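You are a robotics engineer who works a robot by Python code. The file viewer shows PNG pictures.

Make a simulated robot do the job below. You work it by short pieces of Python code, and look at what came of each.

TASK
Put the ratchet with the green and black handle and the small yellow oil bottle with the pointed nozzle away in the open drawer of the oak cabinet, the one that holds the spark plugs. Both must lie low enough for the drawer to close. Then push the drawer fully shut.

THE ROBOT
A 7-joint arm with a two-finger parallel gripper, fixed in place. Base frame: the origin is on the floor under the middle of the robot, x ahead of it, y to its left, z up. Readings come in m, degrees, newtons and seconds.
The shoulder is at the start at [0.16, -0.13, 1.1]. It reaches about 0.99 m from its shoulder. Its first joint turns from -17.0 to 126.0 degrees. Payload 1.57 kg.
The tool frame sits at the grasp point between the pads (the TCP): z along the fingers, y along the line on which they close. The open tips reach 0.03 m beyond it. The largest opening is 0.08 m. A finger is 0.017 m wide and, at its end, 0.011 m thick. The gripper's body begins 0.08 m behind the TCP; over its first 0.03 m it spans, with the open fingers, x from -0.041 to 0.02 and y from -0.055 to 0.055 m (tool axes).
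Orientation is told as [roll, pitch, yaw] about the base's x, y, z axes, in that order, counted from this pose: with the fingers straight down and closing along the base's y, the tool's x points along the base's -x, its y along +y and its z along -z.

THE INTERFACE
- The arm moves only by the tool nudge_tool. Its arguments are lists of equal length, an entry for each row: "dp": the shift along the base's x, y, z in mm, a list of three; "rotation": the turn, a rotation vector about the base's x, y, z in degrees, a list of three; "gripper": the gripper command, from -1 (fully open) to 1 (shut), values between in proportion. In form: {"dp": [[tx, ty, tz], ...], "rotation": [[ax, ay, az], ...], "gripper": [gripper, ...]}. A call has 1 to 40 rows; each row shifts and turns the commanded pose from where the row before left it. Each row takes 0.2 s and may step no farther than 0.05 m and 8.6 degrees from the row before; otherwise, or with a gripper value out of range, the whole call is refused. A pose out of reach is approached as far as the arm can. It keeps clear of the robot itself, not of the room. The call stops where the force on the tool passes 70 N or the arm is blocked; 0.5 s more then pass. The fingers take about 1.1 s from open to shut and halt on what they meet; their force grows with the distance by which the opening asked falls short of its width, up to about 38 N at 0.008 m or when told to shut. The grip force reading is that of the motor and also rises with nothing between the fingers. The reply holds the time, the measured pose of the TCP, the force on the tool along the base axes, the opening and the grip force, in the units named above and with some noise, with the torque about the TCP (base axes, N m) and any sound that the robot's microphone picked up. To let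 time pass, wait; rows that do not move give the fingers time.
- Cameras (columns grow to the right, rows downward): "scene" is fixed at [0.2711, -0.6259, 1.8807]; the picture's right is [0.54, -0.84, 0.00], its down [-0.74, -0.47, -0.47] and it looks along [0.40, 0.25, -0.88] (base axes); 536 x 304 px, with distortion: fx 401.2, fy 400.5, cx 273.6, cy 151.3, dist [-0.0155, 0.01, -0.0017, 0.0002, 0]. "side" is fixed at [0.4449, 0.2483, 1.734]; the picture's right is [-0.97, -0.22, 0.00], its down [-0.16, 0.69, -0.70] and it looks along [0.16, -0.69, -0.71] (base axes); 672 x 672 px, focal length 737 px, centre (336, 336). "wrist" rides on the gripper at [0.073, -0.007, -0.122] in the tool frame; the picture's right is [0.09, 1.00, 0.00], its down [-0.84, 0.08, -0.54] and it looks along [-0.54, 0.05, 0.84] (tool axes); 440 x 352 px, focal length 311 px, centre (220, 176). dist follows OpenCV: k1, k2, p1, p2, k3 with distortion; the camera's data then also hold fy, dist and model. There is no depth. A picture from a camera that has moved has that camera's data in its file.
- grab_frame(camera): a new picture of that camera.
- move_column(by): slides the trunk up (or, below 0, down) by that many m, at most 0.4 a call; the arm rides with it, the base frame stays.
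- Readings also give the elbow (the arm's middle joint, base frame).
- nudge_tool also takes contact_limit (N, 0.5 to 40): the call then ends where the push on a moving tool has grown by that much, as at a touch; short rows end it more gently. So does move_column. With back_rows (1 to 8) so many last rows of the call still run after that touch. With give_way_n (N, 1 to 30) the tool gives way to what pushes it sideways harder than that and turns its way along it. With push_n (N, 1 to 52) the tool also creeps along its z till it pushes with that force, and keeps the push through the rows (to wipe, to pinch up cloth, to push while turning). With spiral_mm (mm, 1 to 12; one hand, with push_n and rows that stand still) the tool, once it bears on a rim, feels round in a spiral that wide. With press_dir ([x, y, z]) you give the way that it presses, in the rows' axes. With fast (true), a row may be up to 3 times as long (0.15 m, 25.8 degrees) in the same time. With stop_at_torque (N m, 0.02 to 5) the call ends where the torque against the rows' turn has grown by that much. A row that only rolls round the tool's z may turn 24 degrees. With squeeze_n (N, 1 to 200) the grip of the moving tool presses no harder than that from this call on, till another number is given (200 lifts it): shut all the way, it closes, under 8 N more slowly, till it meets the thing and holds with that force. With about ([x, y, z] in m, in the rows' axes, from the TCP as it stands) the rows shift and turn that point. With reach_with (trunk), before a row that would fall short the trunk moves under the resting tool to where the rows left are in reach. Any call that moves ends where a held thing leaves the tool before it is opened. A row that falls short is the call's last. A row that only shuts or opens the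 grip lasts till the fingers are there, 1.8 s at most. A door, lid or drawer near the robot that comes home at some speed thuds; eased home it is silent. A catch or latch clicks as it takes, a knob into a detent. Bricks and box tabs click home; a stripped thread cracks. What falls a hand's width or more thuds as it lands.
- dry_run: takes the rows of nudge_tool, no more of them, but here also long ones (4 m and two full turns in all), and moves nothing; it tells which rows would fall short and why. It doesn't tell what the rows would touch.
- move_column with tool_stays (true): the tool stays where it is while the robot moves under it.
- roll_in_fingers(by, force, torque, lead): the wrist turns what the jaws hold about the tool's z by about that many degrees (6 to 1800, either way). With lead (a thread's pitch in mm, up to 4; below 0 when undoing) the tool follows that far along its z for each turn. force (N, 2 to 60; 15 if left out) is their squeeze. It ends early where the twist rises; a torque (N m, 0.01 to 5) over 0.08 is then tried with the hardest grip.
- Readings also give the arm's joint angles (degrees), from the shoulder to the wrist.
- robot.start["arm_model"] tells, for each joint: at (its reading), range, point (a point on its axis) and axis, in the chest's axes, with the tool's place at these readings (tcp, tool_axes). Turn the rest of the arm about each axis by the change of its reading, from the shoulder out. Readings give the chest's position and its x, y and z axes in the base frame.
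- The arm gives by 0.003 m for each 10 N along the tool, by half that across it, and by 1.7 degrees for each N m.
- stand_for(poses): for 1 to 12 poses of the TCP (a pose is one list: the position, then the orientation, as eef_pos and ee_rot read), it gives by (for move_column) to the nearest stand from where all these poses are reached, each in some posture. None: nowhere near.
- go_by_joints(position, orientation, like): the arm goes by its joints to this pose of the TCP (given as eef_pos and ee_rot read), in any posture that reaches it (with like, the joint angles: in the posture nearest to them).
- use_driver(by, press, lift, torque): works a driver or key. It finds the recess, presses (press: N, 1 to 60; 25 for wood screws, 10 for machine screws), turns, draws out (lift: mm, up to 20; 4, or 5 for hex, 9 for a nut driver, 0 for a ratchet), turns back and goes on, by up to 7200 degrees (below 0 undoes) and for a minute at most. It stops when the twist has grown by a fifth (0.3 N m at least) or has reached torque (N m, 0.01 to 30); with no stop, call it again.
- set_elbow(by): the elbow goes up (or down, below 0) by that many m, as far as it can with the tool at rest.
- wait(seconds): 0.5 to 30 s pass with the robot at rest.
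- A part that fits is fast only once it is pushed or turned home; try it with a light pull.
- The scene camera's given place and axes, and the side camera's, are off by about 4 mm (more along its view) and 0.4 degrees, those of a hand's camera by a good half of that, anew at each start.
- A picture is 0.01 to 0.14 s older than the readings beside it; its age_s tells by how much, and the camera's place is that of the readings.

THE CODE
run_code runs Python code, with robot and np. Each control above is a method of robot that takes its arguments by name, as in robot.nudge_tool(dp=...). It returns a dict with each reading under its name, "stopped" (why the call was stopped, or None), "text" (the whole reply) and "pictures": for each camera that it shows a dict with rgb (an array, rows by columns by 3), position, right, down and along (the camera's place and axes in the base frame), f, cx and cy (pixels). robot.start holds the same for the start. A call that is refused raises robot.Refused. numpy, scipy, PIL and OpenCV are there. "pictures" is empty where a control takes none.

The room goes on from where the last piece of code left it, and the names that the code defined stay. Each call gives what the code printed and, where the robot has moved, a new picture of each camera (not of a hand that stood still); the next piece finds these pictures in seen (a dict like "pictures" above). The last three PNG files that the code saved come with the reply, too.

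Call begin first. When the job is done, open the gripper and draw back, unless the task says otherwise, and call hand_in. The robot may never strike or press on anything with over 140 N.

Request:
begin()

```text
The code runs in /workdir/runs/start0.
time: 0.0
eef_pos: [0.4328, -0.0214, 1.2073]
ee_rot: [-0.1, 0.0, 0.1]
ft_force: [0.7, -0.5, 0.4]
wrist_torque: [0.01, 0.0, 0.03]
grip_width: 0.0798
grasp_force: 0.2
joint angles: [4.2, -15.1, 20.5, 121.0, 5.5, 73.3, 14.1]
elbow: [0.0909, -0.111, 1.4994]
trunk travel left (down, up): [-0.675, 0.115]
chest position: [0.1598, 0.0011, 1.0992]
chest axes: [[1.0, 0.0004, -0.0003], [-0.0004, 1.0, -0.0003], [0.0003, 0.0003, 1.0]]
at 0 s; pictures: scene, wrist, side
```

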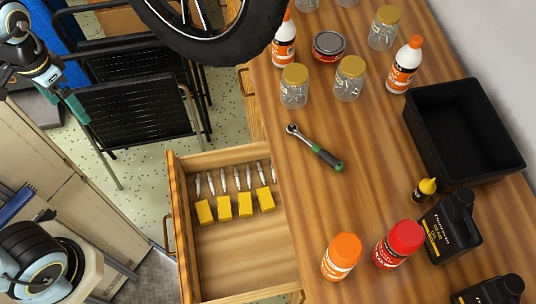

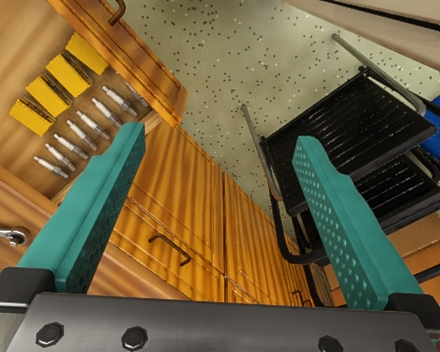

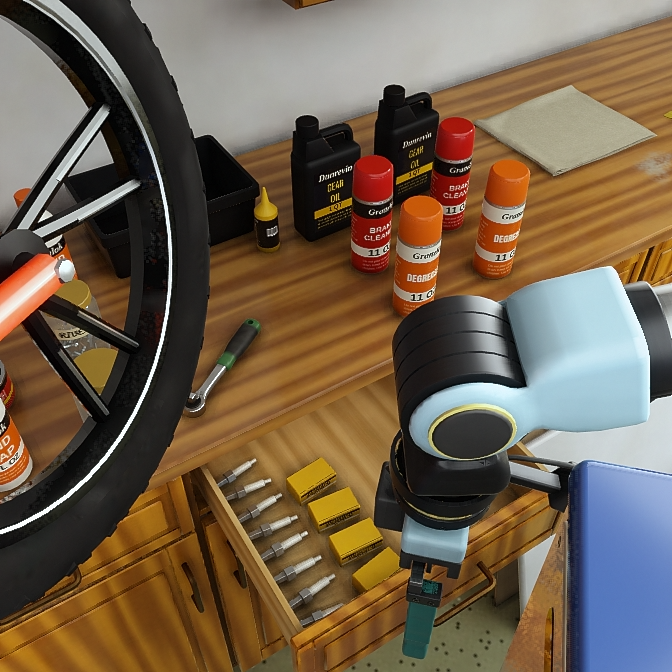

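```python
import cv2, numpy as np
from PIL import Image
S=robot.start
print(S.keys())
for k,v in S['pictures'].items():
    print(k,{a:(b if a!='rgb' else b.shape) for a,b in v.items()})
print(S['arm_model'])
def save(pic,name,scale=2,crop=None):
    im=pic['rgb']
    if crop is not None:
        x0,y0,x1,y1=crop; im=im[y0:y1,x0:x1]
    im=cv2.resize(np.ascontiguousarray(im),None,fx=scale,fy=scale,interpolation=cv2.INTER_CUBIC)
    Image.fromarray(im).save(name)
P0=S['pictures']
save(P0['scene'],'a.png',3); save(P0['side'],'b.png',2); save(P0['wrist'],'c.png',3)
```

```text
dict_keys(['stopped', 'text', 'time', 'eef_pos', 'ee_rot', 'ft_force', 'wrist_torque', 'grip_width', 'grasp_force', 'joint angles', 'elbow', 'trunk travel left (down, up)', 'chest position', 'chest axes', 'pictures', 'arm_model'])
scene {'position': array([ 0.2711, -0.6259,  1.8807]), 'right': array([ 0.5373, -0.8434,  0.    ]), 'down': array([-0.7429, -0.4732, -0.4735]), 'along': array([ 0.3993,  0.2544, -0.8808]), 'f': 401.2, 'cx': 273.6, 'cy': 151.3, 'fy': 400.5, 'dist': array([-0.0155,  0.01  , -0.0017,  0.0002,  0.    ]), 'model': 'radial', 'age_s': 0.105, 'rgb': (304, 536, 3)}
wrist {'position': array([ 0.361 , -0.0284,  1.3296]), 'right': array([-0.0923,  0.9957,  0.0011]), 'down': array([0.8375, 0.0771, 0.541 ]), 'along': array([ 0.5386,  0.0509, -0.841 ]), 'f': 310.8, 'cx': 220.0, 'cy': 176.0, 'age_s': 0.024, 'rgb': (352, 440, 3)}
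side {'position': array([0.4449, 0.2483, 1.734 ]), 'right': array([-0.9748, -0.223 ,  0.    ]), 'down': array([-0.1586,  0.6936, -0.7027]), 'along': array([ 0.1567, -0.685 , -0.7115]), 'f': 737.0, 'cx': 336.0, 'cy': 336.0, 'age_s': 0.114, 'rgb': (672, 672, 3)}
{'at': [4.17, -15.12, 20.51, 120.96, 5.47, 73.31, 14.07], 'range': [[-15.0, 124.0], [-18.0, 155.0], [-147.0, 147.0], [2.0, 147.0], [-164.0, 164.0], [-115.0, 115.0], [-172.0, 172.0]], 'point': [[-0.0003, -0.1303, -0.0996], [-0.0003, -0.1303, 0.0004], [-0.0317, -0.128, 0.1171], [-0.069, -0.1117, 0.3988], [0.0471, -0.0787, 0.4032], [0.2728, -0.0219, 0.3335], [0.2728, -0.0219, 0.2635]], 'axis': [[0.0003, 0.0003, -1.0], [0.0727, 0.9974, 0.0003], [-0.2604, 0.0187, 0.9653], [-0.2693, 0.9587, -0.0912], [0.929, 0.2336, -0.2869], [-0.2438, 0.9698, 0.0002], [0.0003, 0.0003, -1.0]], 'slides': [False, False, False, False, False, False, False], 'tcp': [0.2729, -0.0219, 0.1085], 'tool_axes': [[-1.0, -0.0007, -0.0003], [-0.0007, 1.0, 0.0003], [0.0003, 0.0003, -1.0]]}
at 0 s; pictures: a.png, b.png, c.png
```

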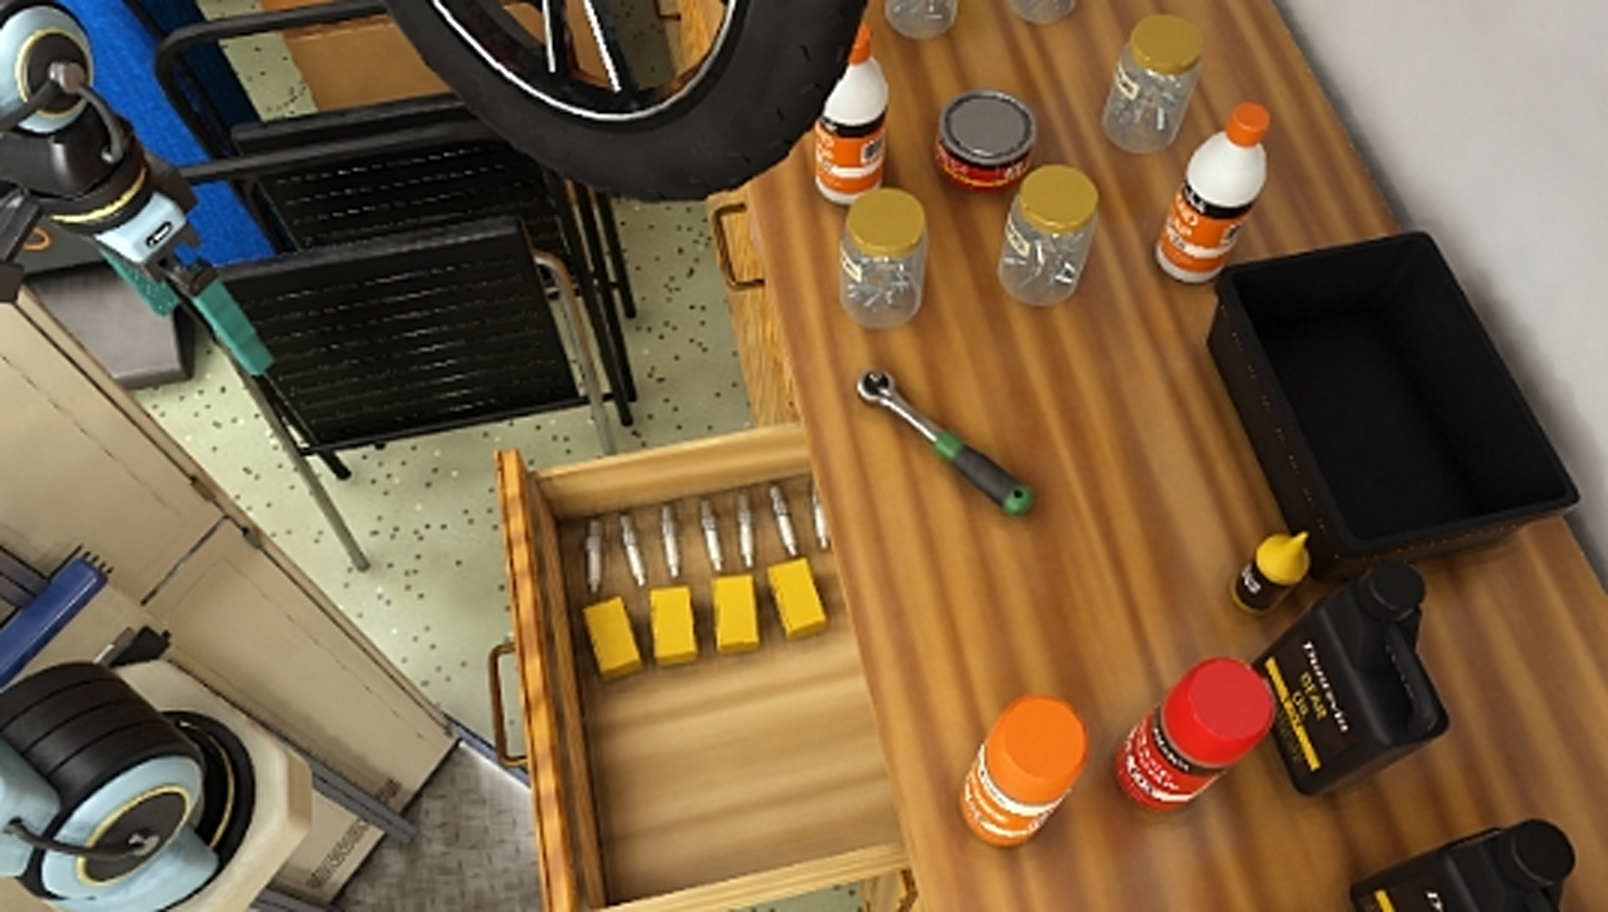

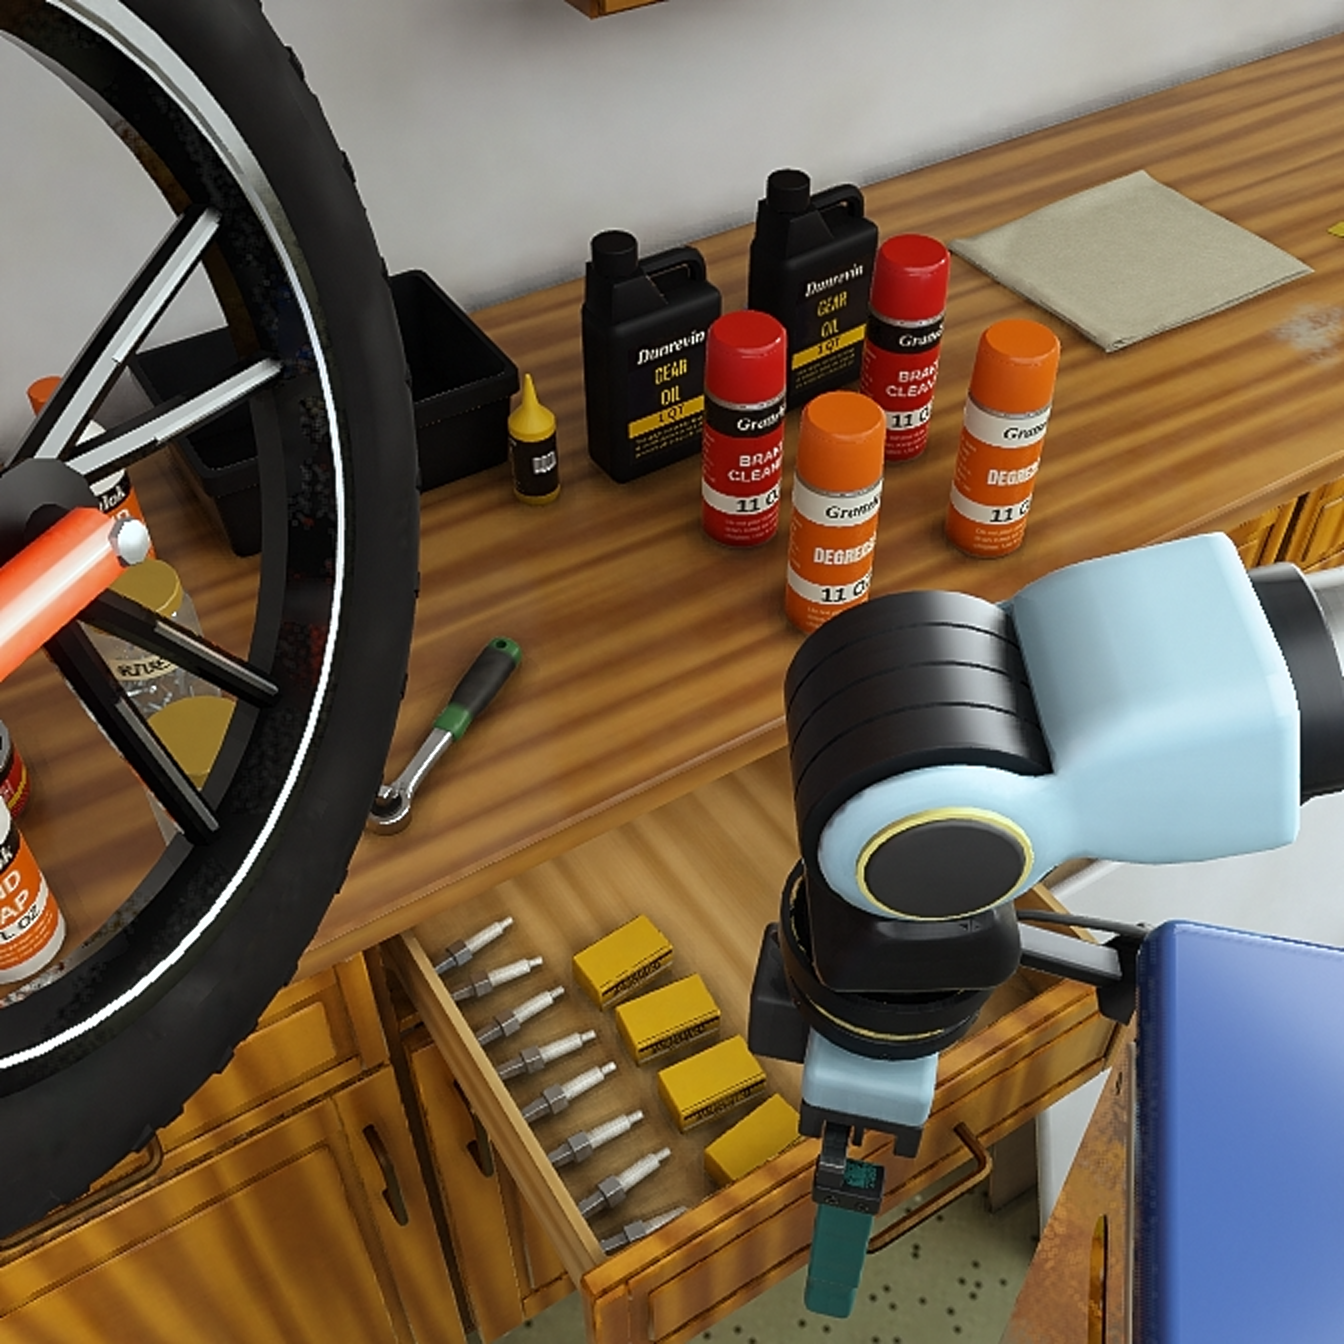

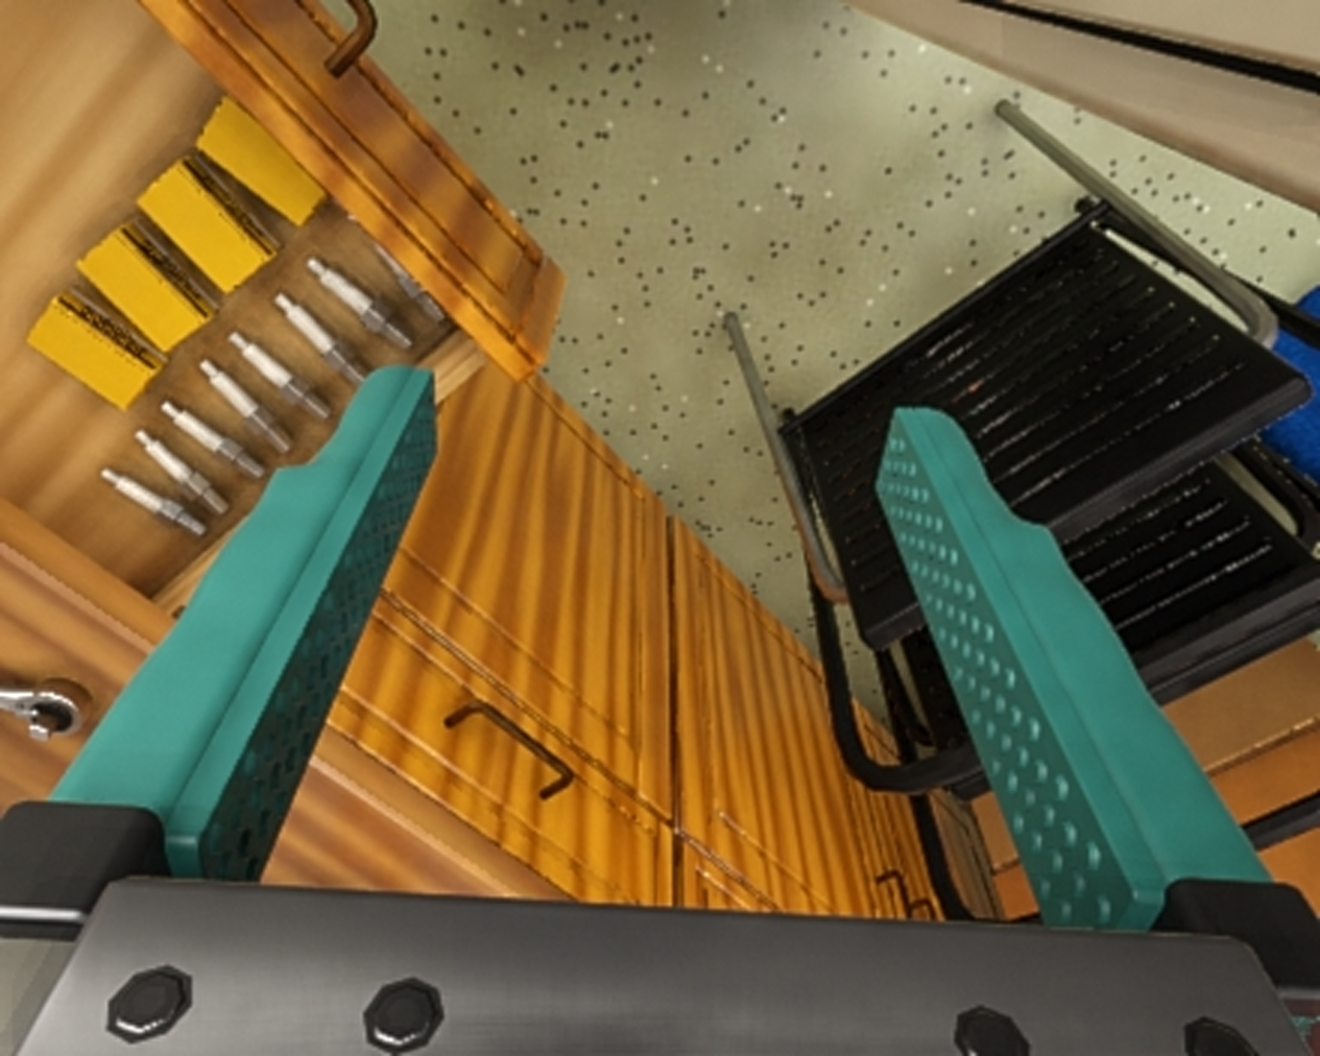

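```python
def Kof(p):
    return np.array([[p['f'],0,p['cx']],[0,p.get('fy',p['f']),p['cy']],[0,0,1.]])
def ray(p,u,v):
    d=p.get('dist',None)
    if d is not None:
        x,y=cv2.undistortPoints(np.array([[[u,v]]],float),Kof(p),np.array(d,float))[0,0]
    else:
        x=(u-p['cx'])/p['f']; y=(v-p['cy'])/p['f']
    r=np.array(p['along'])+x*np.array(p['right'])+y*np.array(p['down'])
    return np.array(p['position'],float), r/np.linalg.norm(r)
def proj(p,X):
    X=np.atleast_2d(np.array(X,float))
    R=np.array([p['right'],p['down'],p['along']])
    c=(X-np.array(p['position']))@R.T
    d=p.get('dist',None)
    uv,_=cv2.projectPoints(c.reshape(-1,1,3),np.zeros(3),np.zeros(3),Kof(p),np.array(d,float) if d is not None else np.zeros(5))
    return uv.reshape(-1,2)
def tri(obs):
    A=np.zeros((3,3));b=np.zeros(3)
    rs=[ray(*o) for o in obs]
    for o,d in rs:
        M=np.eye(3)-np.outer(d,d);A+=M;b+=M@o
    X=np.linalg.solve(A,b)
    err=[np.linalg.norm((np.eye(3)-np.outer(d,d))@(X-o)) for o,d in rs]
    return X,np.round(np.array(err)*1000,1)
def onz(p,u,v,z):
    o,d=ray(p,u,v); return o+d*(z-o[2])/d[2]
np.set_printoptions(precision=4,suppress=True)
sc,sd,wr=P0['scene'],P0['side'],P0['wrist']
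def T(name,a=None,b=None,c=None):
    obs=[]
    if a: obs.append((sc,a[0]/3-.33,a[1]/3-.33))
    if b: obs.append((sd,b[0]/2-.25,b[1]/2-.25))
    if c: obs.append((wr,c[0]/3-.33,c[1]/3-.33))
    X,e=tri(obs); print(name,X,e); return X
T('ratchet head',(875,385),(389,803),(48,710))
T('ratchet end hole',(1018,495),(503,645))
T('ratchet green',(947,444),(453,720))
T('nozzle tip',(1305,534),(528,375))
T('orange cap',(1040,738),(842,415))
T('red cap',(1228,700),(747,333))
T('gear oil cap',(1393,585),(614,242))
T('drawer front corner',(502,453),(592,1290),(528,378))
T('box4 corner',(806,559),(573,960),(125,408))
T('jar lid',(886,218),(195,735))
T('jar lid2',(1058,196),(140,585))
T('bin corner',(1576,495),(418,270))
T('bin corner2',(1345,558),(516,372))
T('soap cap',(1250,115),(48,388))
```

```text
ratchet head [ 0.7881 -0.355   0.9254] [4.9 3.  6.4]
ratchet end hole [ 0.7562 -0.5195  0.937 ] [1.1 1.1]
ratchet green [ 0.7705 -0.4407  0.931 ] [1. 1.]
nozzle tip [ 0.793  -0.7332  1.0383] [0.9 0.9]
orange cap [ 0.5213 -0.6342  1.1092] [0.4 0.4]
red cap [ 0.6094 -0.7269  1.1081] [0.6 0.6]
gear oil cap [ 0.7285 -0.7841  1.1389] [0.5 0.5]
drawer front corner [ 0.566  -0.0784  0.8744] [0.9 1.5 1.2]
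box4 corner [ 0.662  -0.3566  0.7704] [3.7 1.9 4.4]
jar lid [ 0.8851 -0.3016  1.0363] [1.5 1.5]
jar lid2 [ 0.9838 -0.4207  1.0418] [2.6 2.6]
bin corner [ 0.9552 -0.9074  1.0165] [1.4 1.4]
bin corner2 [ 0.8137 -0.7722  1.0094] [3.8 3.8]
soap cap [ 1.095  -0.5355  1.1115] [0.8 0.8]
at 0 s; pictures: none, as the robot has not moved
```

```python
def ortho(p,z,xr,yr,res=0.001,grid=0.1):
    # image: up=+x, left=+y
    xs=np.arange(xr[1],xr[0],-res); ys=np.arange(yr[1],yr[0],-res)
    XX,YY=np.meshgrid(xs,ys,indexing='ij')
    Pn=np.stack([XX.ravel(),YY.ravel(),np.full(XX.size,z)],1)
    R=np.array([p['right'],p['down'],p['along']]); c=(Pn-np.array(p['position']))@R.T
    x=c[:,0]/c[:,2]; y=c[:,1]/c[:,2]
    d=p.get('dist',None)
    if d is not None:
        k1,k2,p1,p2,k3=d; r2=x*x+y*y; s=1+k1*r2+k2*r2**2+k3*r2**3
        x,y=x*s+2*p1*x*y+p2*(r2+2*x*x), y*s+p1*(r2+2*y*y)+2*p2*x*y
    u=(x*p['f']+p['cx']); v=(y*p.get('fy',p['f'])+p['cy']); u[c[:,2]<=0]=-10
    im=cv2.remap(np.ascontiguousarray(p['rgb']),u.reshape(XX.shape).astype('f4'),v.reshape(XX.shape).astype('f4'),cv2.INTER_CUBIC)
    if grid:
        for gx in np.arange(np.ceil(xr[0]/grid)*grid,xr[1],grid):
            r=int(round((xr[1]-gx)/res)); cv2.line(im,(0,r),(im.shape[1],r),(0,255,255),1); cv2.putText(im,'%.2f'%gx,(2,r-2),0,0.45,(255,255,255),1)
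        for gy in np.arange(np.ceil(yr[0]/grid)*grid,yr[1],grid):
            cc=int(round((yr[1]-gy)/res)); cv2.line(im,(cc,0),(cc,im.shape[0]),(0,255,255),1); cv2.putText(im,'%.2f'%gy,(cc+2,12),0,0.45,(255,255,255),1)
    return im
Image.fromarray(ortho(sc,0.915,(0.1,1.2),(-1.1,0.1))).save('a.png')
Image.fromarray(ortho(sd,0.915,(0.1,1.2),(-1.1,0.1))).save('b.png')
Image.fromarray(ortho(sc,0.874,(0.1,0.9),(-0.8,0.1),0.00075)).save('c.png')
```

```text
at 0 s; pictures: a.png, b.png, c.png
```

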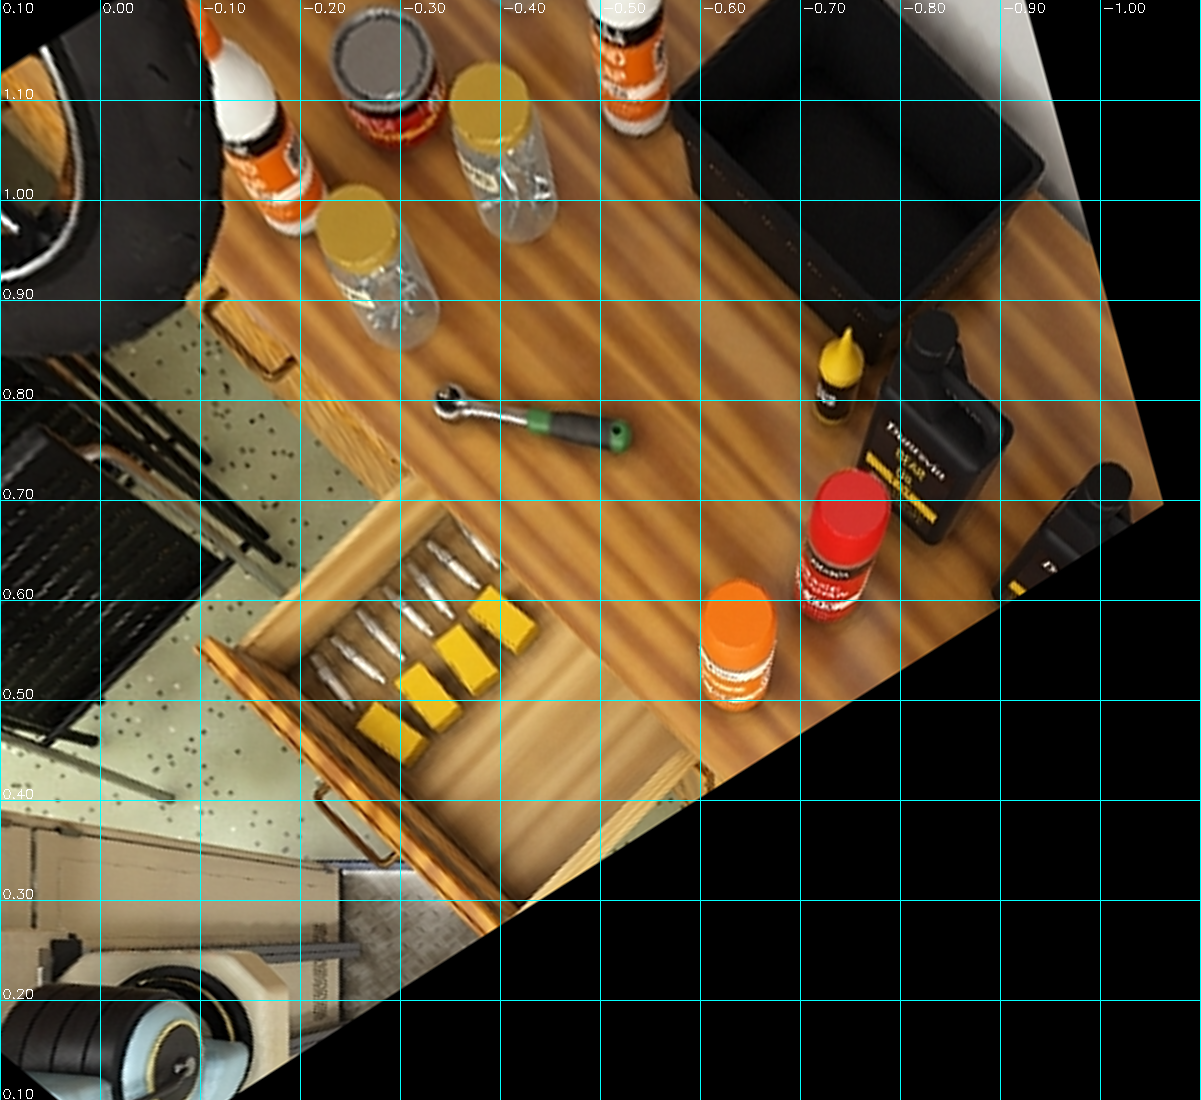

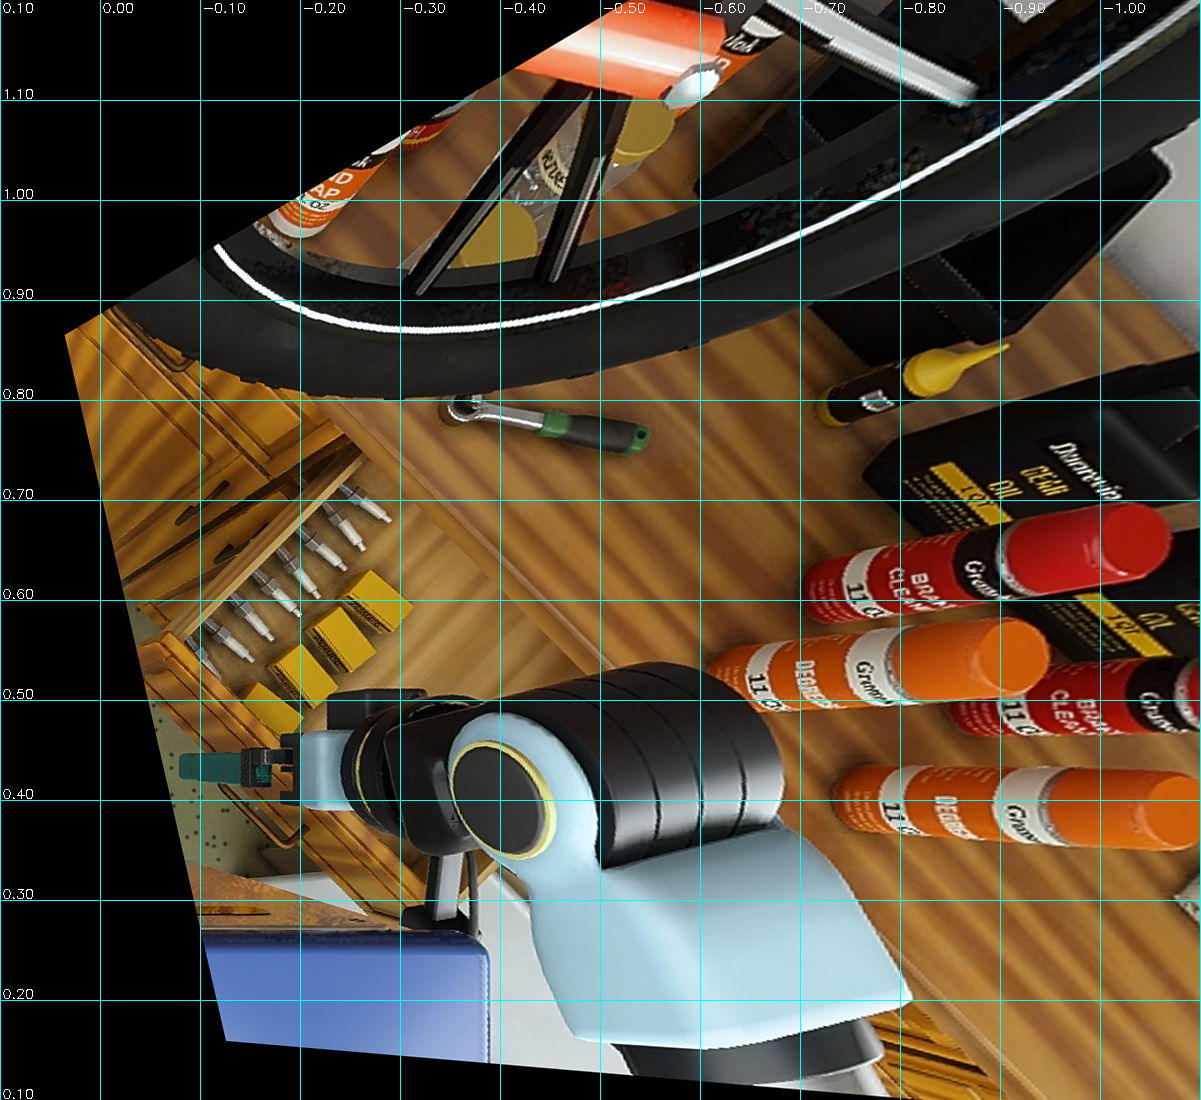

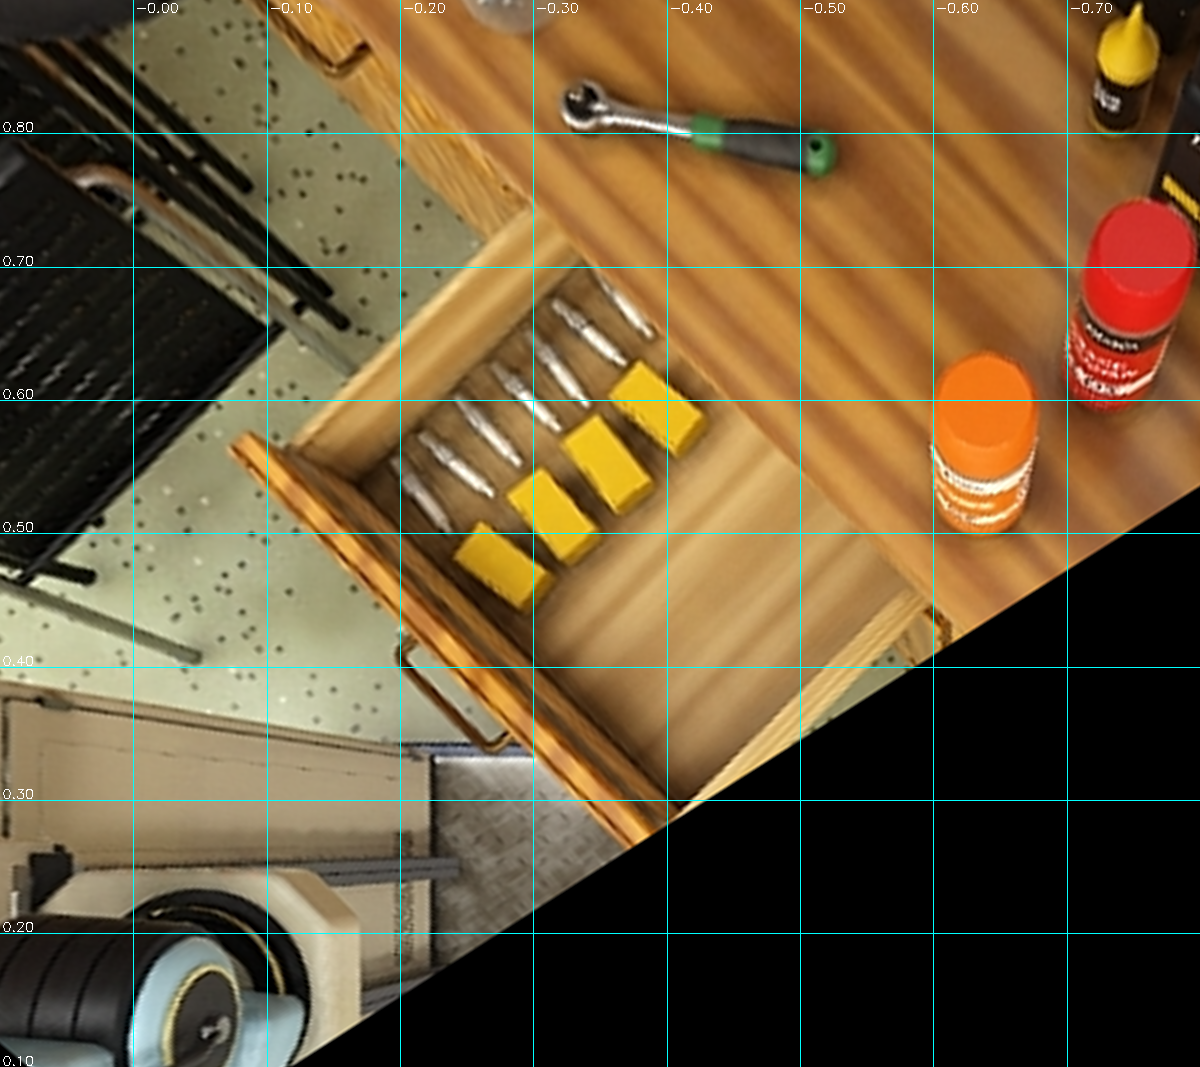

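```python
from scipy.optimize import least_squares
from scipy.spatial.transform import Rotation as Rot
sp=[(260,0),(300,75),(350,175),(385,275),(410,400),(420,500),(418,620),(400,740),(370,820),(340,885),(295,975),(240,1045),(180,1115),(100,1180),(0,1240)]
cp=[(385,10),(420,60),(470,115),(540,165),(620,195),(690,200),(750,182),(810,130),(845,70),(868,0)]
rays=[ray(sd,u/2,v/2) for u,v in sp]+[ray(sc,u/3,v/3) for u,v in cp]
hub=ray(sd,40/2,510/2)
th=np.linspace(0,2*np.pi,1440)
def circ(q):
    C=q[:3];a=q[3];R=q[4]
    e=np.array([np.cos(a),np.sin(a),0])
    return C+R*(np.outer(np.cos(th),e)+np.outer(np.sin(th),[0,0,1]))
def res(q):
    Pc=circ(q); out=[]
    for o,d in rays:
        w=Pc-o; out.append(np.min(np.linalg.norm(w-np.outer(w@d,d),axis=1))-q[5])
    o,d=hub; w=q[:3]-o; out+=list(0.2*(w-(w@d)*d))
    out.append(0.3*(q[5]-0.028))
    return out
for a in [0,0.8,1.57,2.3]:
  for R in (0.2,0.3):
    r=least_squares(res,[0.8,-0.1,1.45,a,R,0.028]); print(r.x,r.cost)
```

```text
[ 1.1081 -0.0575  1.348   0.1303  0.491   0.0225] 0.003628768557066792
[ 1.1038 -0.0581  1.4273  0.0934  0.5315  0.0334] 0.003913473966922342
[ 0.7171 -0.1145  1.3678  1.637   0.2113  0.016 ] 0.001032110163816548
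[ 0.6138 -0.1266  1.5546  1.8113  0.2646  0.0305] 0.0023445229793771184
[ 0.7632 -0.0938  1.3597  1.5231  0.1639  0.0735] 0.0003313792953266727
[ 0.7257 -0.0991  1.3687  1.5491  0.2485  0.0105] 0.0005312638279203364
[ 0.7631 -0.0939  1.3597  1.5234  0.1639  0.0735] 0.0003313804768048961
[ 0.7577 -0.15    1.5231  2.2265  0.3578  0.0324] 0.0032564893263275145
at 0 s; pictures: none, as the robot has not moved
```

```python
sp2=[(290,260),(325,380),(342,520),(335,640),(305,760),(260,870),(190,960),(100,1025),(0,1065)]
cp2=[(440,10),(470,60),(520,100),(590,117),(650,110),(700,70),(730,10)]
rays2=[ray(sd,u/2,v/2) for u,v in sp2]+[ray(sc,u/3,v/3) for u,v in cp2]
def circ2(C,a,b,R):
    n=np.array([np.cos(a)*np.cos(b),np.sin(a)*np.cos(b),np.sin(b)])
    e=np.cross([0,0,1],n);e/=np.linalg.norm(e);f=np.cross(n,e)
    return C+R*(np.outer(np.cos(th),e)+np.outer(np.sin(th),f)),n
def res2(q):
    Pc,n=circ2(q[:3],q[3],q[4],q[5]); out=[]
    for o,d in rays:
        w=Pc-o; out.append(np.min(np.linalg.norm(w-np.outer(w@d,d),axis=1))-q[6])
    C2=q[:3]-n*q[8]
    for o,d in rays2:
        t=((C2-o)@n)/(d@n); out.append(np.linalg.norm(o+t*d-C2)-q[7])
    out.append(0.3*(q[8]-0.012))
    return out
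for a in [-0.5,0,0.5]:
    r=least_squares(res2,[0.76,-0.1,1.37,a,0,0.22,0.028,0.19,0.012]); print(r.x,r.cost)
print(T('spoke1',(555,75),(210,835)),T('spoke2',(630,100),(275,690)))
save(sc,'a.png',6,(100,0,320,100)); save(sd,'b.png',2,(0,0,300,672))
```

```text
[ 0.7887 -0.0825  1.4109 -0.1681 -0.3525  0.2738  0.0042  0.2032  0.0129] 0.00015603326607140452
[ 0.7822 -0.0866  1.4021 -0.1212 -0.2628  0.2301  0.0335  0.1936  0.0247] 0.00015401908721999374
[ 0.6765 -0.1278  1.7488  0.4913 -0.0115  0.4862  0.0311  0.4355  0.0265] 0.006583719218367921
spoke1 [ 0.731  -0.0976  1.2274] [0.3 0.3]
spoke2 [ 0.7293 -0.1715  1.2439] [0. 0.]
[ 0.731  -0.0976  1.2274] [ 0.7293 -0.1715  1.2439]
at 0 s; pictures: a.png, b.png
```

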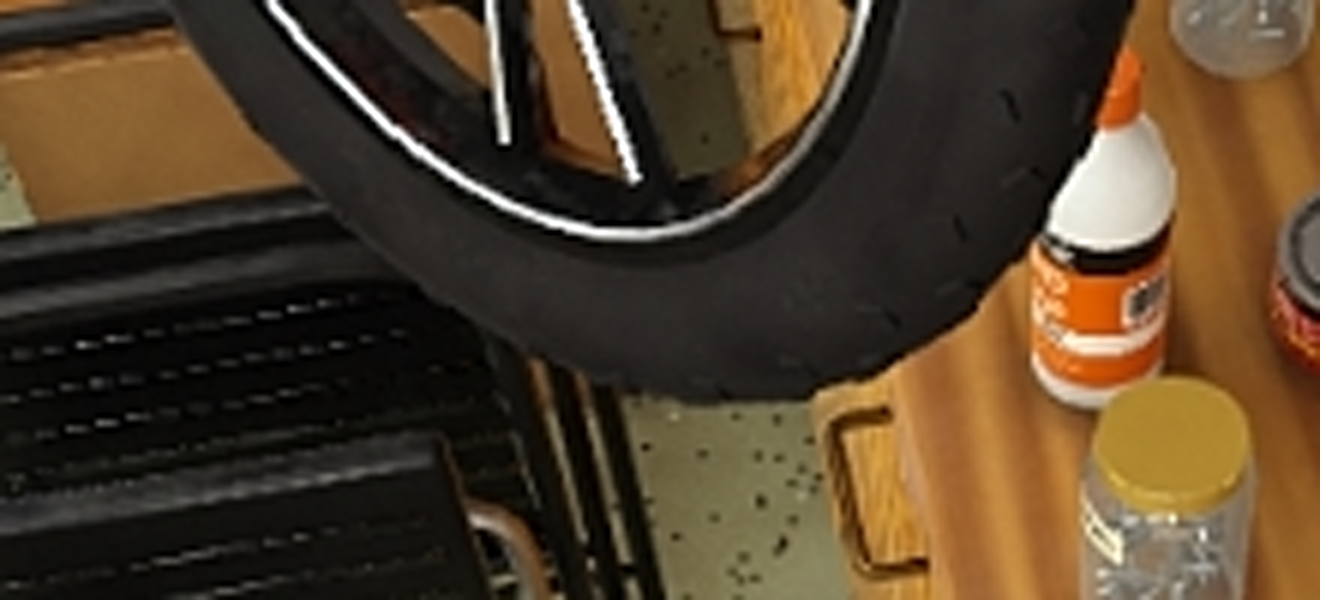

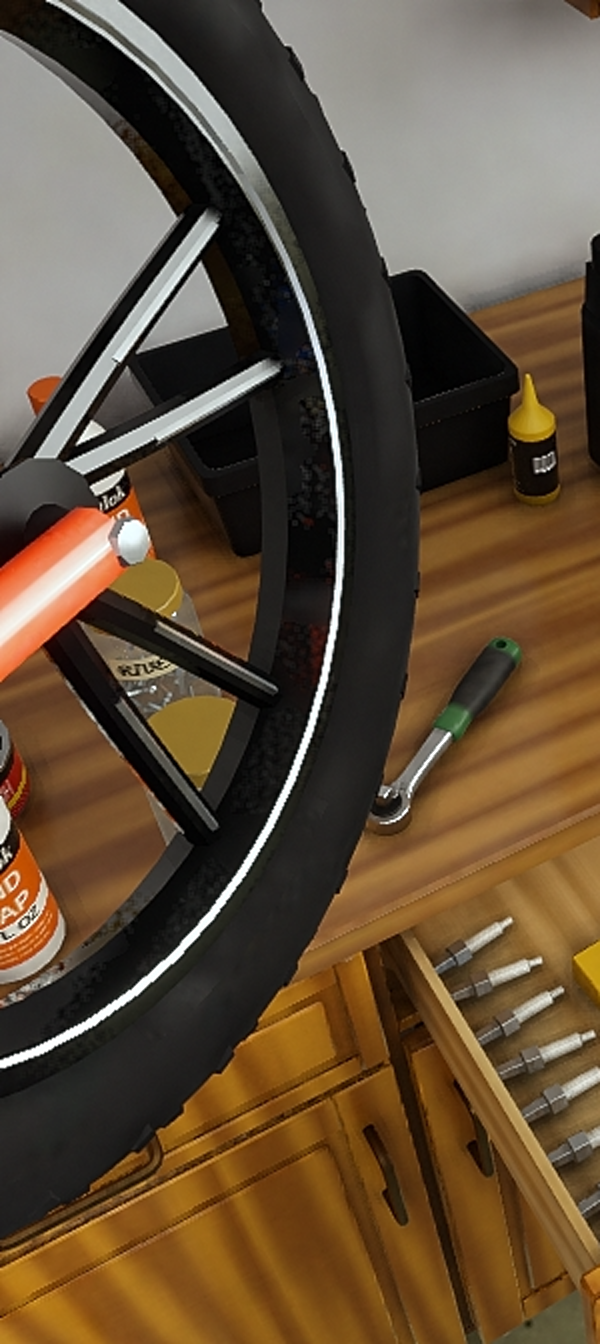

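```python
R0=np.diag([-1.,1,-1])
last=dict(S)
def Rof(rpy): return Rot.from_euler('xyz',rpy,degrees=True).as_matrix()@R0
def rpyof(R): return Rot.from_matrix(R@R0.T).as_euler('xyz',degrees=True)
def Rz(a): return Rot.from_euler('z',a,degrees=True).as_matrix()
def pose(): return np.array(last['eef_pos'],float),Rof(last['ee_rot'])
GRIP=-1.0
def rows_to(p1,R1,p0=None,Ra=None,step=0.02,astep=5.,g=None,nmin=1):
    if p0 is None: p0,Ra=pose()
    d=np.array(p1)-p0; rv=Rot.from_matrix(R1@Ra.T).as_rotvec(degrees=True)
    n=int(max(nmin,np.ceil(np.linalg.norm(d)/step),np.ceil(np.linalg.norm(rv)/astep)))
    g=GRIP if g is None else g
    return dict(dp=[list(map(float,d*1000/n))]*n,rotation=[list(map(float,rv/n))]*n,gripper=[float(g)]*n)
def show(r):
    global last
    last={**last,**r}
    print('t',r.get('time'),'pos',r['eef_pos'],'rot',r['ee_rot'],'F',r['ft_force'],'T',r['wrist_torque'],'w',r['grip_width'],'gf',r['grasp_force'],'\n  q',r['joint angles'],'elbow',r['elbow'],'chest z',r['chest position'][2],'stopped',r['stopped'])
    ex=[l for l in r['text'].split('\n') if not any(l.startswith(k) for k in ('time','eef_pos','ee_rot','ft_force','wrist_torque','grip_width','grasp_force','joint angles','elbow','trunk travel','chest'))]
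    if ex: print('  >>',ex)
    return r
def move(p1,R1=None,step=0.02,astep=5.,g=None,**kw):
    global GRIP
    if R1 is None: R1=pose()[1]
    if g is not None: GRIP=g
    return show(robot.nudge_tool(**rows_to(p1,R1,step=step,astep=astep),**kw))
def grip(g,n=1,**kw):
    global GRIP
    GRIP=g
    return show(robot.nudge_tool(dp=[[0,0,0]]*n,rotation=[[0,0,0]]*n,gripper=[float(g)]*n,**kw))
def dry(wps):
    p0,Ra=pose(); A=dict(dp=[],rotation=[],gripper=[])
    for p,R in wps:
        r=rows_to(p,R,p0,Ra,step=0.15,astep=25)
        for k in A: A[k]+=r[k]
        p0,Ra=np.array(p),R
    r=robot.dry_run(**A); print(r['text']); return r
AM=S['arm_model']
def fk(q,chest=None):
    chest=np.array(last['chest position']) if chest is None else np.array(chest)
    Rm=np.eye(3);tm=np.zeros(3);pts=[]
    for i in range(7):
        p=np.array(AM['point'][i]);a=np.array(AM['axis'][i]);a=a/np.linalg.norm(a)
        pts.append(Rm@p+tm+chest)
        Ri=Rot.from_rotvec(a*np.radians(q[i]-AM['at'][i])).as_matrix()
        tm=tm+Rm@(p-Ri@p);Rm=Rm@Ri
    pts.append(Rm@np.array(AM['tcp'])+tm+chest)
    return np.array(pts),Rm@np.array(AM['tool_axes']).T
print(fk(S['joint angles']))
nv=np.array([1,-1,0])/2**.5; tv=np.array([1,1,0])/2**.5; zv=np.array([0,0,1.])
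def C(n,t,z): return n*nv+t*tv+z*zv
def toC(p): p=np.array(p); return np.array([p@nv,p@tv,p[2]])
r=dry([(C(0.55,0.1,1.1),Rof([0,0,-45])),([0.66,-0.46,1.06],Rof([0,0,-101])),([0.766,-0.46,1.02],Rof([0,0,-101])),([0.766,-0.46,0.947],Rof([0,0,-101]))])
print(r.keys())
```

```text
(array([[ 0.1595, -0.1292,  0.9996],
       [ 0.1595, -0.1292,  1.0996],
       [ 0.1281, -0.1269,  1.2163],
       [ 0.091 , -0.1106,  1.498 ],
       [ 0.2071, -0.0777,  1.5023],
       [ 0.4328, -0.021 ,  1.4324],
       [ 0.4327, -0.021 ,  1.3624],
       [ 0.4326, -0.021 ,  1.2074]]), array([[-1.    ,  0.0007, -0.0007],
       [ 0.0007,  1.    ,  0.0007],
       [ 0.0007,  0.0007, -1.    ]]))
every row is in reach
dict_keys(['stopped', 'text', 'every row is in reach', 'pictures'])
at 0 s; pictures: scene, wrist, side
```

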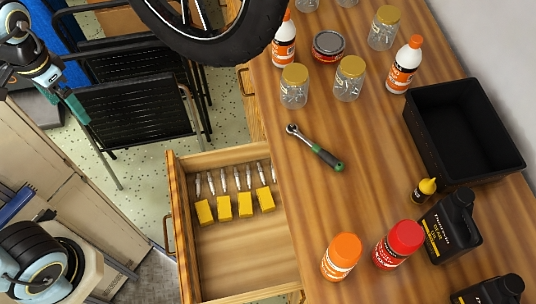

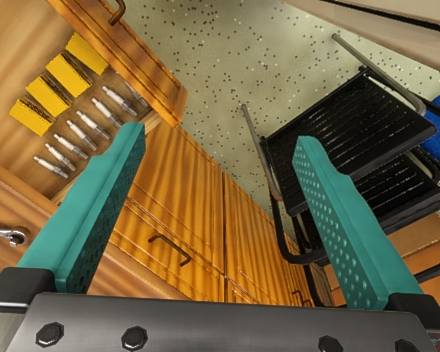

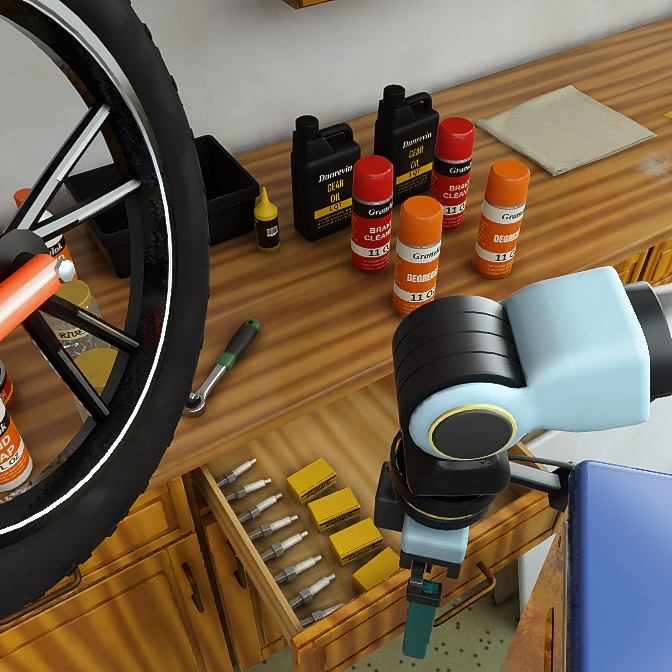

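```python
move(C(0.55,0.1,1.1),Rof([0,0,-45]))
W1=robot.grab_frame(camera='wrist')['pictures']['wrist']
save(W1,'a.png',3)
```

```text
t 3.9 pos [0.4601, -0.318, 1.1004] rot [0.3, 0.3, -45.0] F [0.7, 0.0, 0.3] T [0.03, 0.0, 0.02] w 0.0798 gf 0.1 
  q [27.6, 0.4, -4.7, 125.3, 0.5, 54.5, 12.6] elbow [0.1968, -0.1518, 1.5041] chest z 1.0991 stopped None
  >> ["joints allow a turn about the tool's z of: [160.0, -180.0]"]
at 4 s; pictures: scene, wrist, side, a.png
```

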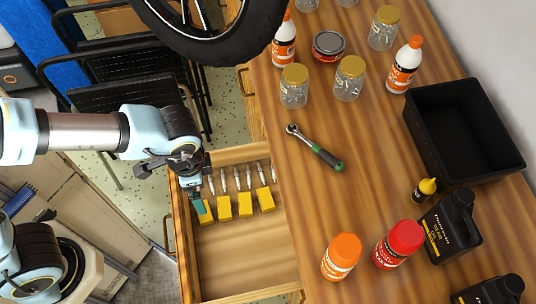

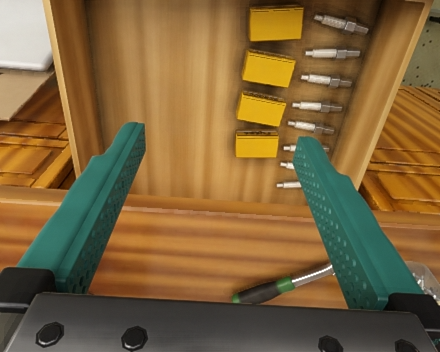

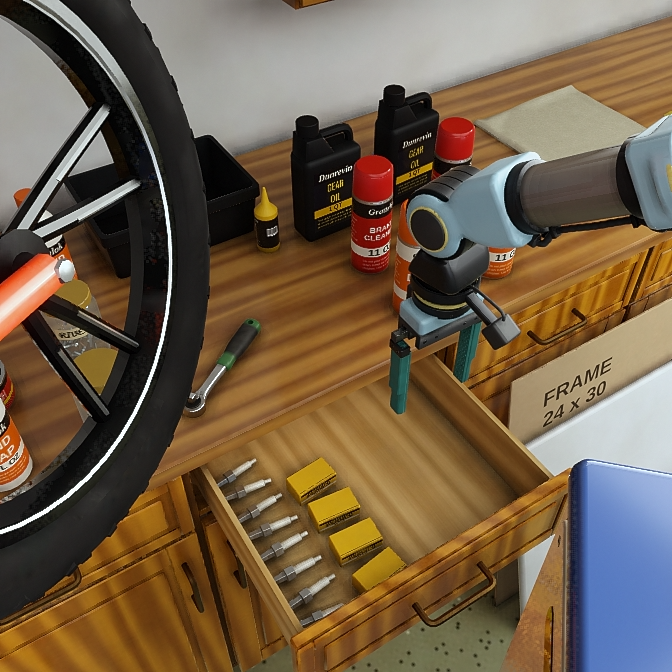

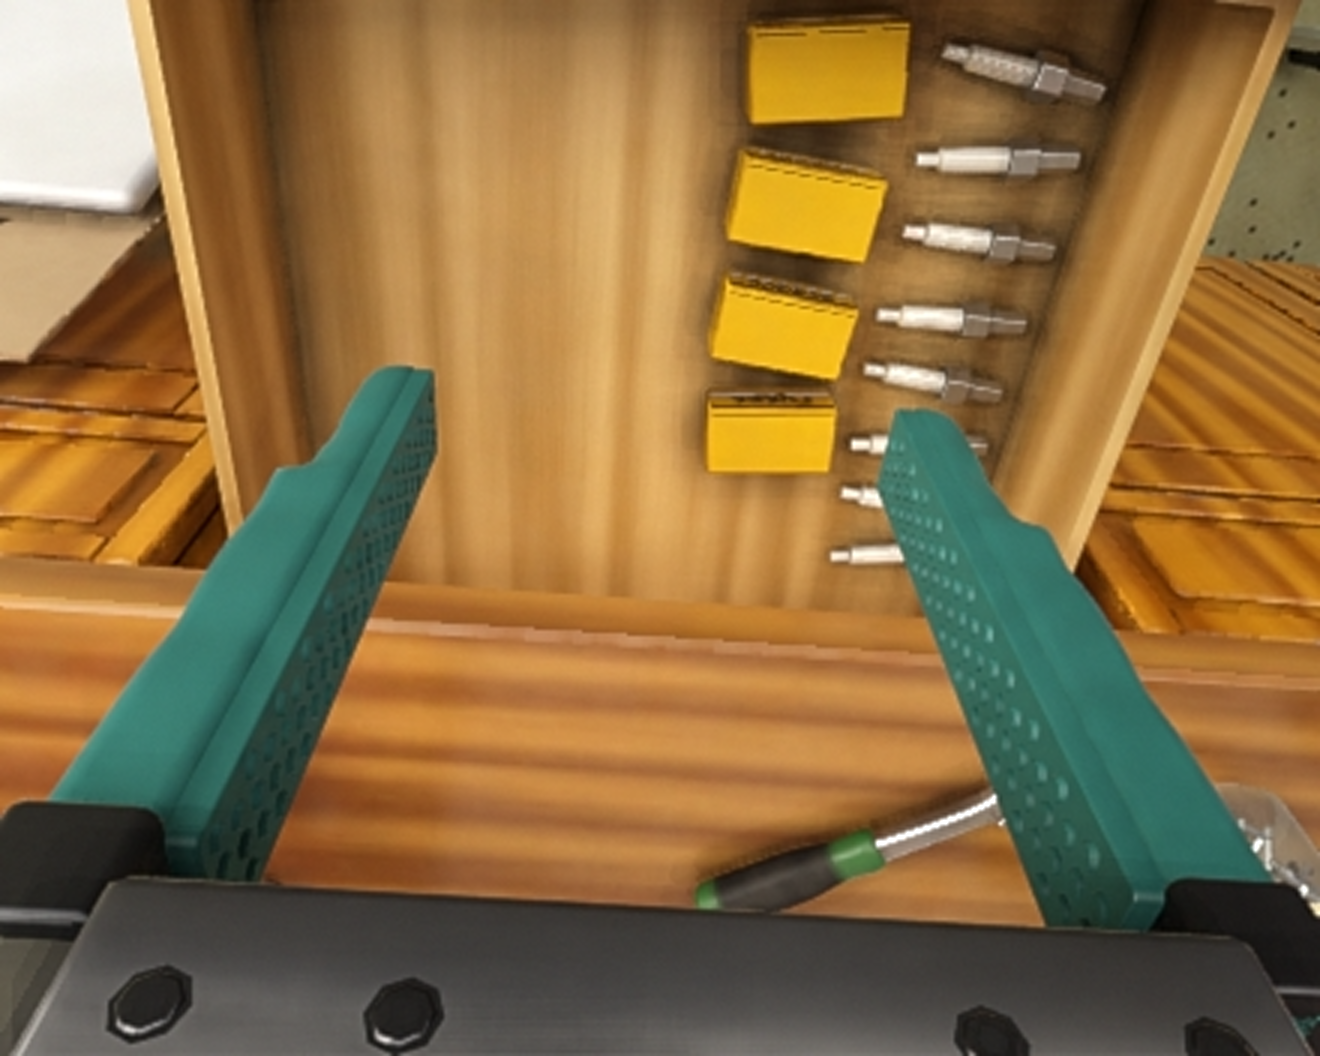

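```python
sd1=seen['side'];sc1=seen['scene']
def TT(name,*obs):
    X,e=tri([(p,(u+.5)/s-.5,(v+.5)/s-.5) for p,u,v,s in obs]); print(name,X,'C',toC(X),e); return X
TT('plug8 tip',(W1,831,556,3),(sd,512,920,2),(wr,103,471,3))
TT('plug7 tip',(W1,841,493,3),(sd,542,960,2),(wr,139,433,3))
TT('plug5 tip',(W1,864,369,3),(sd,594,1035,2),(wr,204,363,3))
TT('plug2 tip',(W1,917,159,3),(sd,669,1152,2),(wr,310,260,3))
TT('box4 back left',(W1,830,472,3),(sd,573,960,2),(wr,125,408,3))
TT('box4 back right',(W1,708,471,3),(sd,642,915,2),(wr,27,339,3))
TT('green',(W1,856,853,3),(sd,453,720,2),(sc,947,444,3))
def planeline(p,a,b,s):
    o,d1=ray(p,a[0]/s,a[1]/s);_,d2=ray(p,b[0]/s,b[1]/s);n=np.cross(d1,d2);n/=np.linalg.norm(n);return n,n@o
def line2(name,A,B):
    n1,c1=planeline(*A);n2,c2=planeline(*B);d=np.cross(n1,n2);d/=np.linalg.norm(d)
    p=np.linalg.solve(np.array([n1,n2,d]),[c1,c2,d@C(0.6,0.1,0.8)])
    print(name,'pt',toC(p),'dir',toC(d))
line2('counter top edge',(W1,(0,600),(1320,682),3),(sd,(330,935),(785,718),2))
line2('left wall top (outer)',(W1,(1295,10),(1080,570),3),(sd,(398,935),(590,1275),2))
line2('right wall top (outer)',(W1,(131,0),(228,530),3),(sd1,(432,354),(556,474),1))
save(sd1,'a.png',3,(170,330,600,672)); save(sc1,'b.png',6,(140,120,330,304))
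```

```text
plug8 tip [ 0.7261 -0.3999  0.7411] C [0.7962 0.2307 0.7411] [1.3 2.9 1.6]
plug7 tip [ 0.6923 -0.3688  0.7406] C [0.7503 0.2287 0.7406] [0.9 2.8 2.4]
plug5 tip [ 0.6348 -0.3144  0.7393] C [0.6712 0.2266 0.7393] [1.  2.3 2. ]
plug2 tip [ 0.5571 -0.2338  0.7424] C [0.5592 0.2286 0.7424] [0.5 2.  1.7]
box4 back left [ 0.6634 -0.3618  0.7613] C [0.725  0.2132 0.7613] [0.4 2.4 2.1]
box4 back right [ 0.621  -0.4161  0.758 ] C [0.7334 0.1449 0.758 ] [1.4 3.5 2.1]
green [ 0.7708 -0.4434  0.9219] C [0.8586 0.2315 0.9219] [7.9 3.7 6.4]
counter top edge pt [0.7956 0.0952 0.8349] dir [-0.0327 -0.9984  0.0454]
left wall top (outer) pt [0.601  0.3328 0.8305] dir [ 0.9989 -0.0101  0.0461]
right wall top (outer) pt [ 0.5959 -0.0789  0.866 ] dir [ 0.9848 -0.0797 -0.1544]
at 4 s; pictures: a.png, b.png
```

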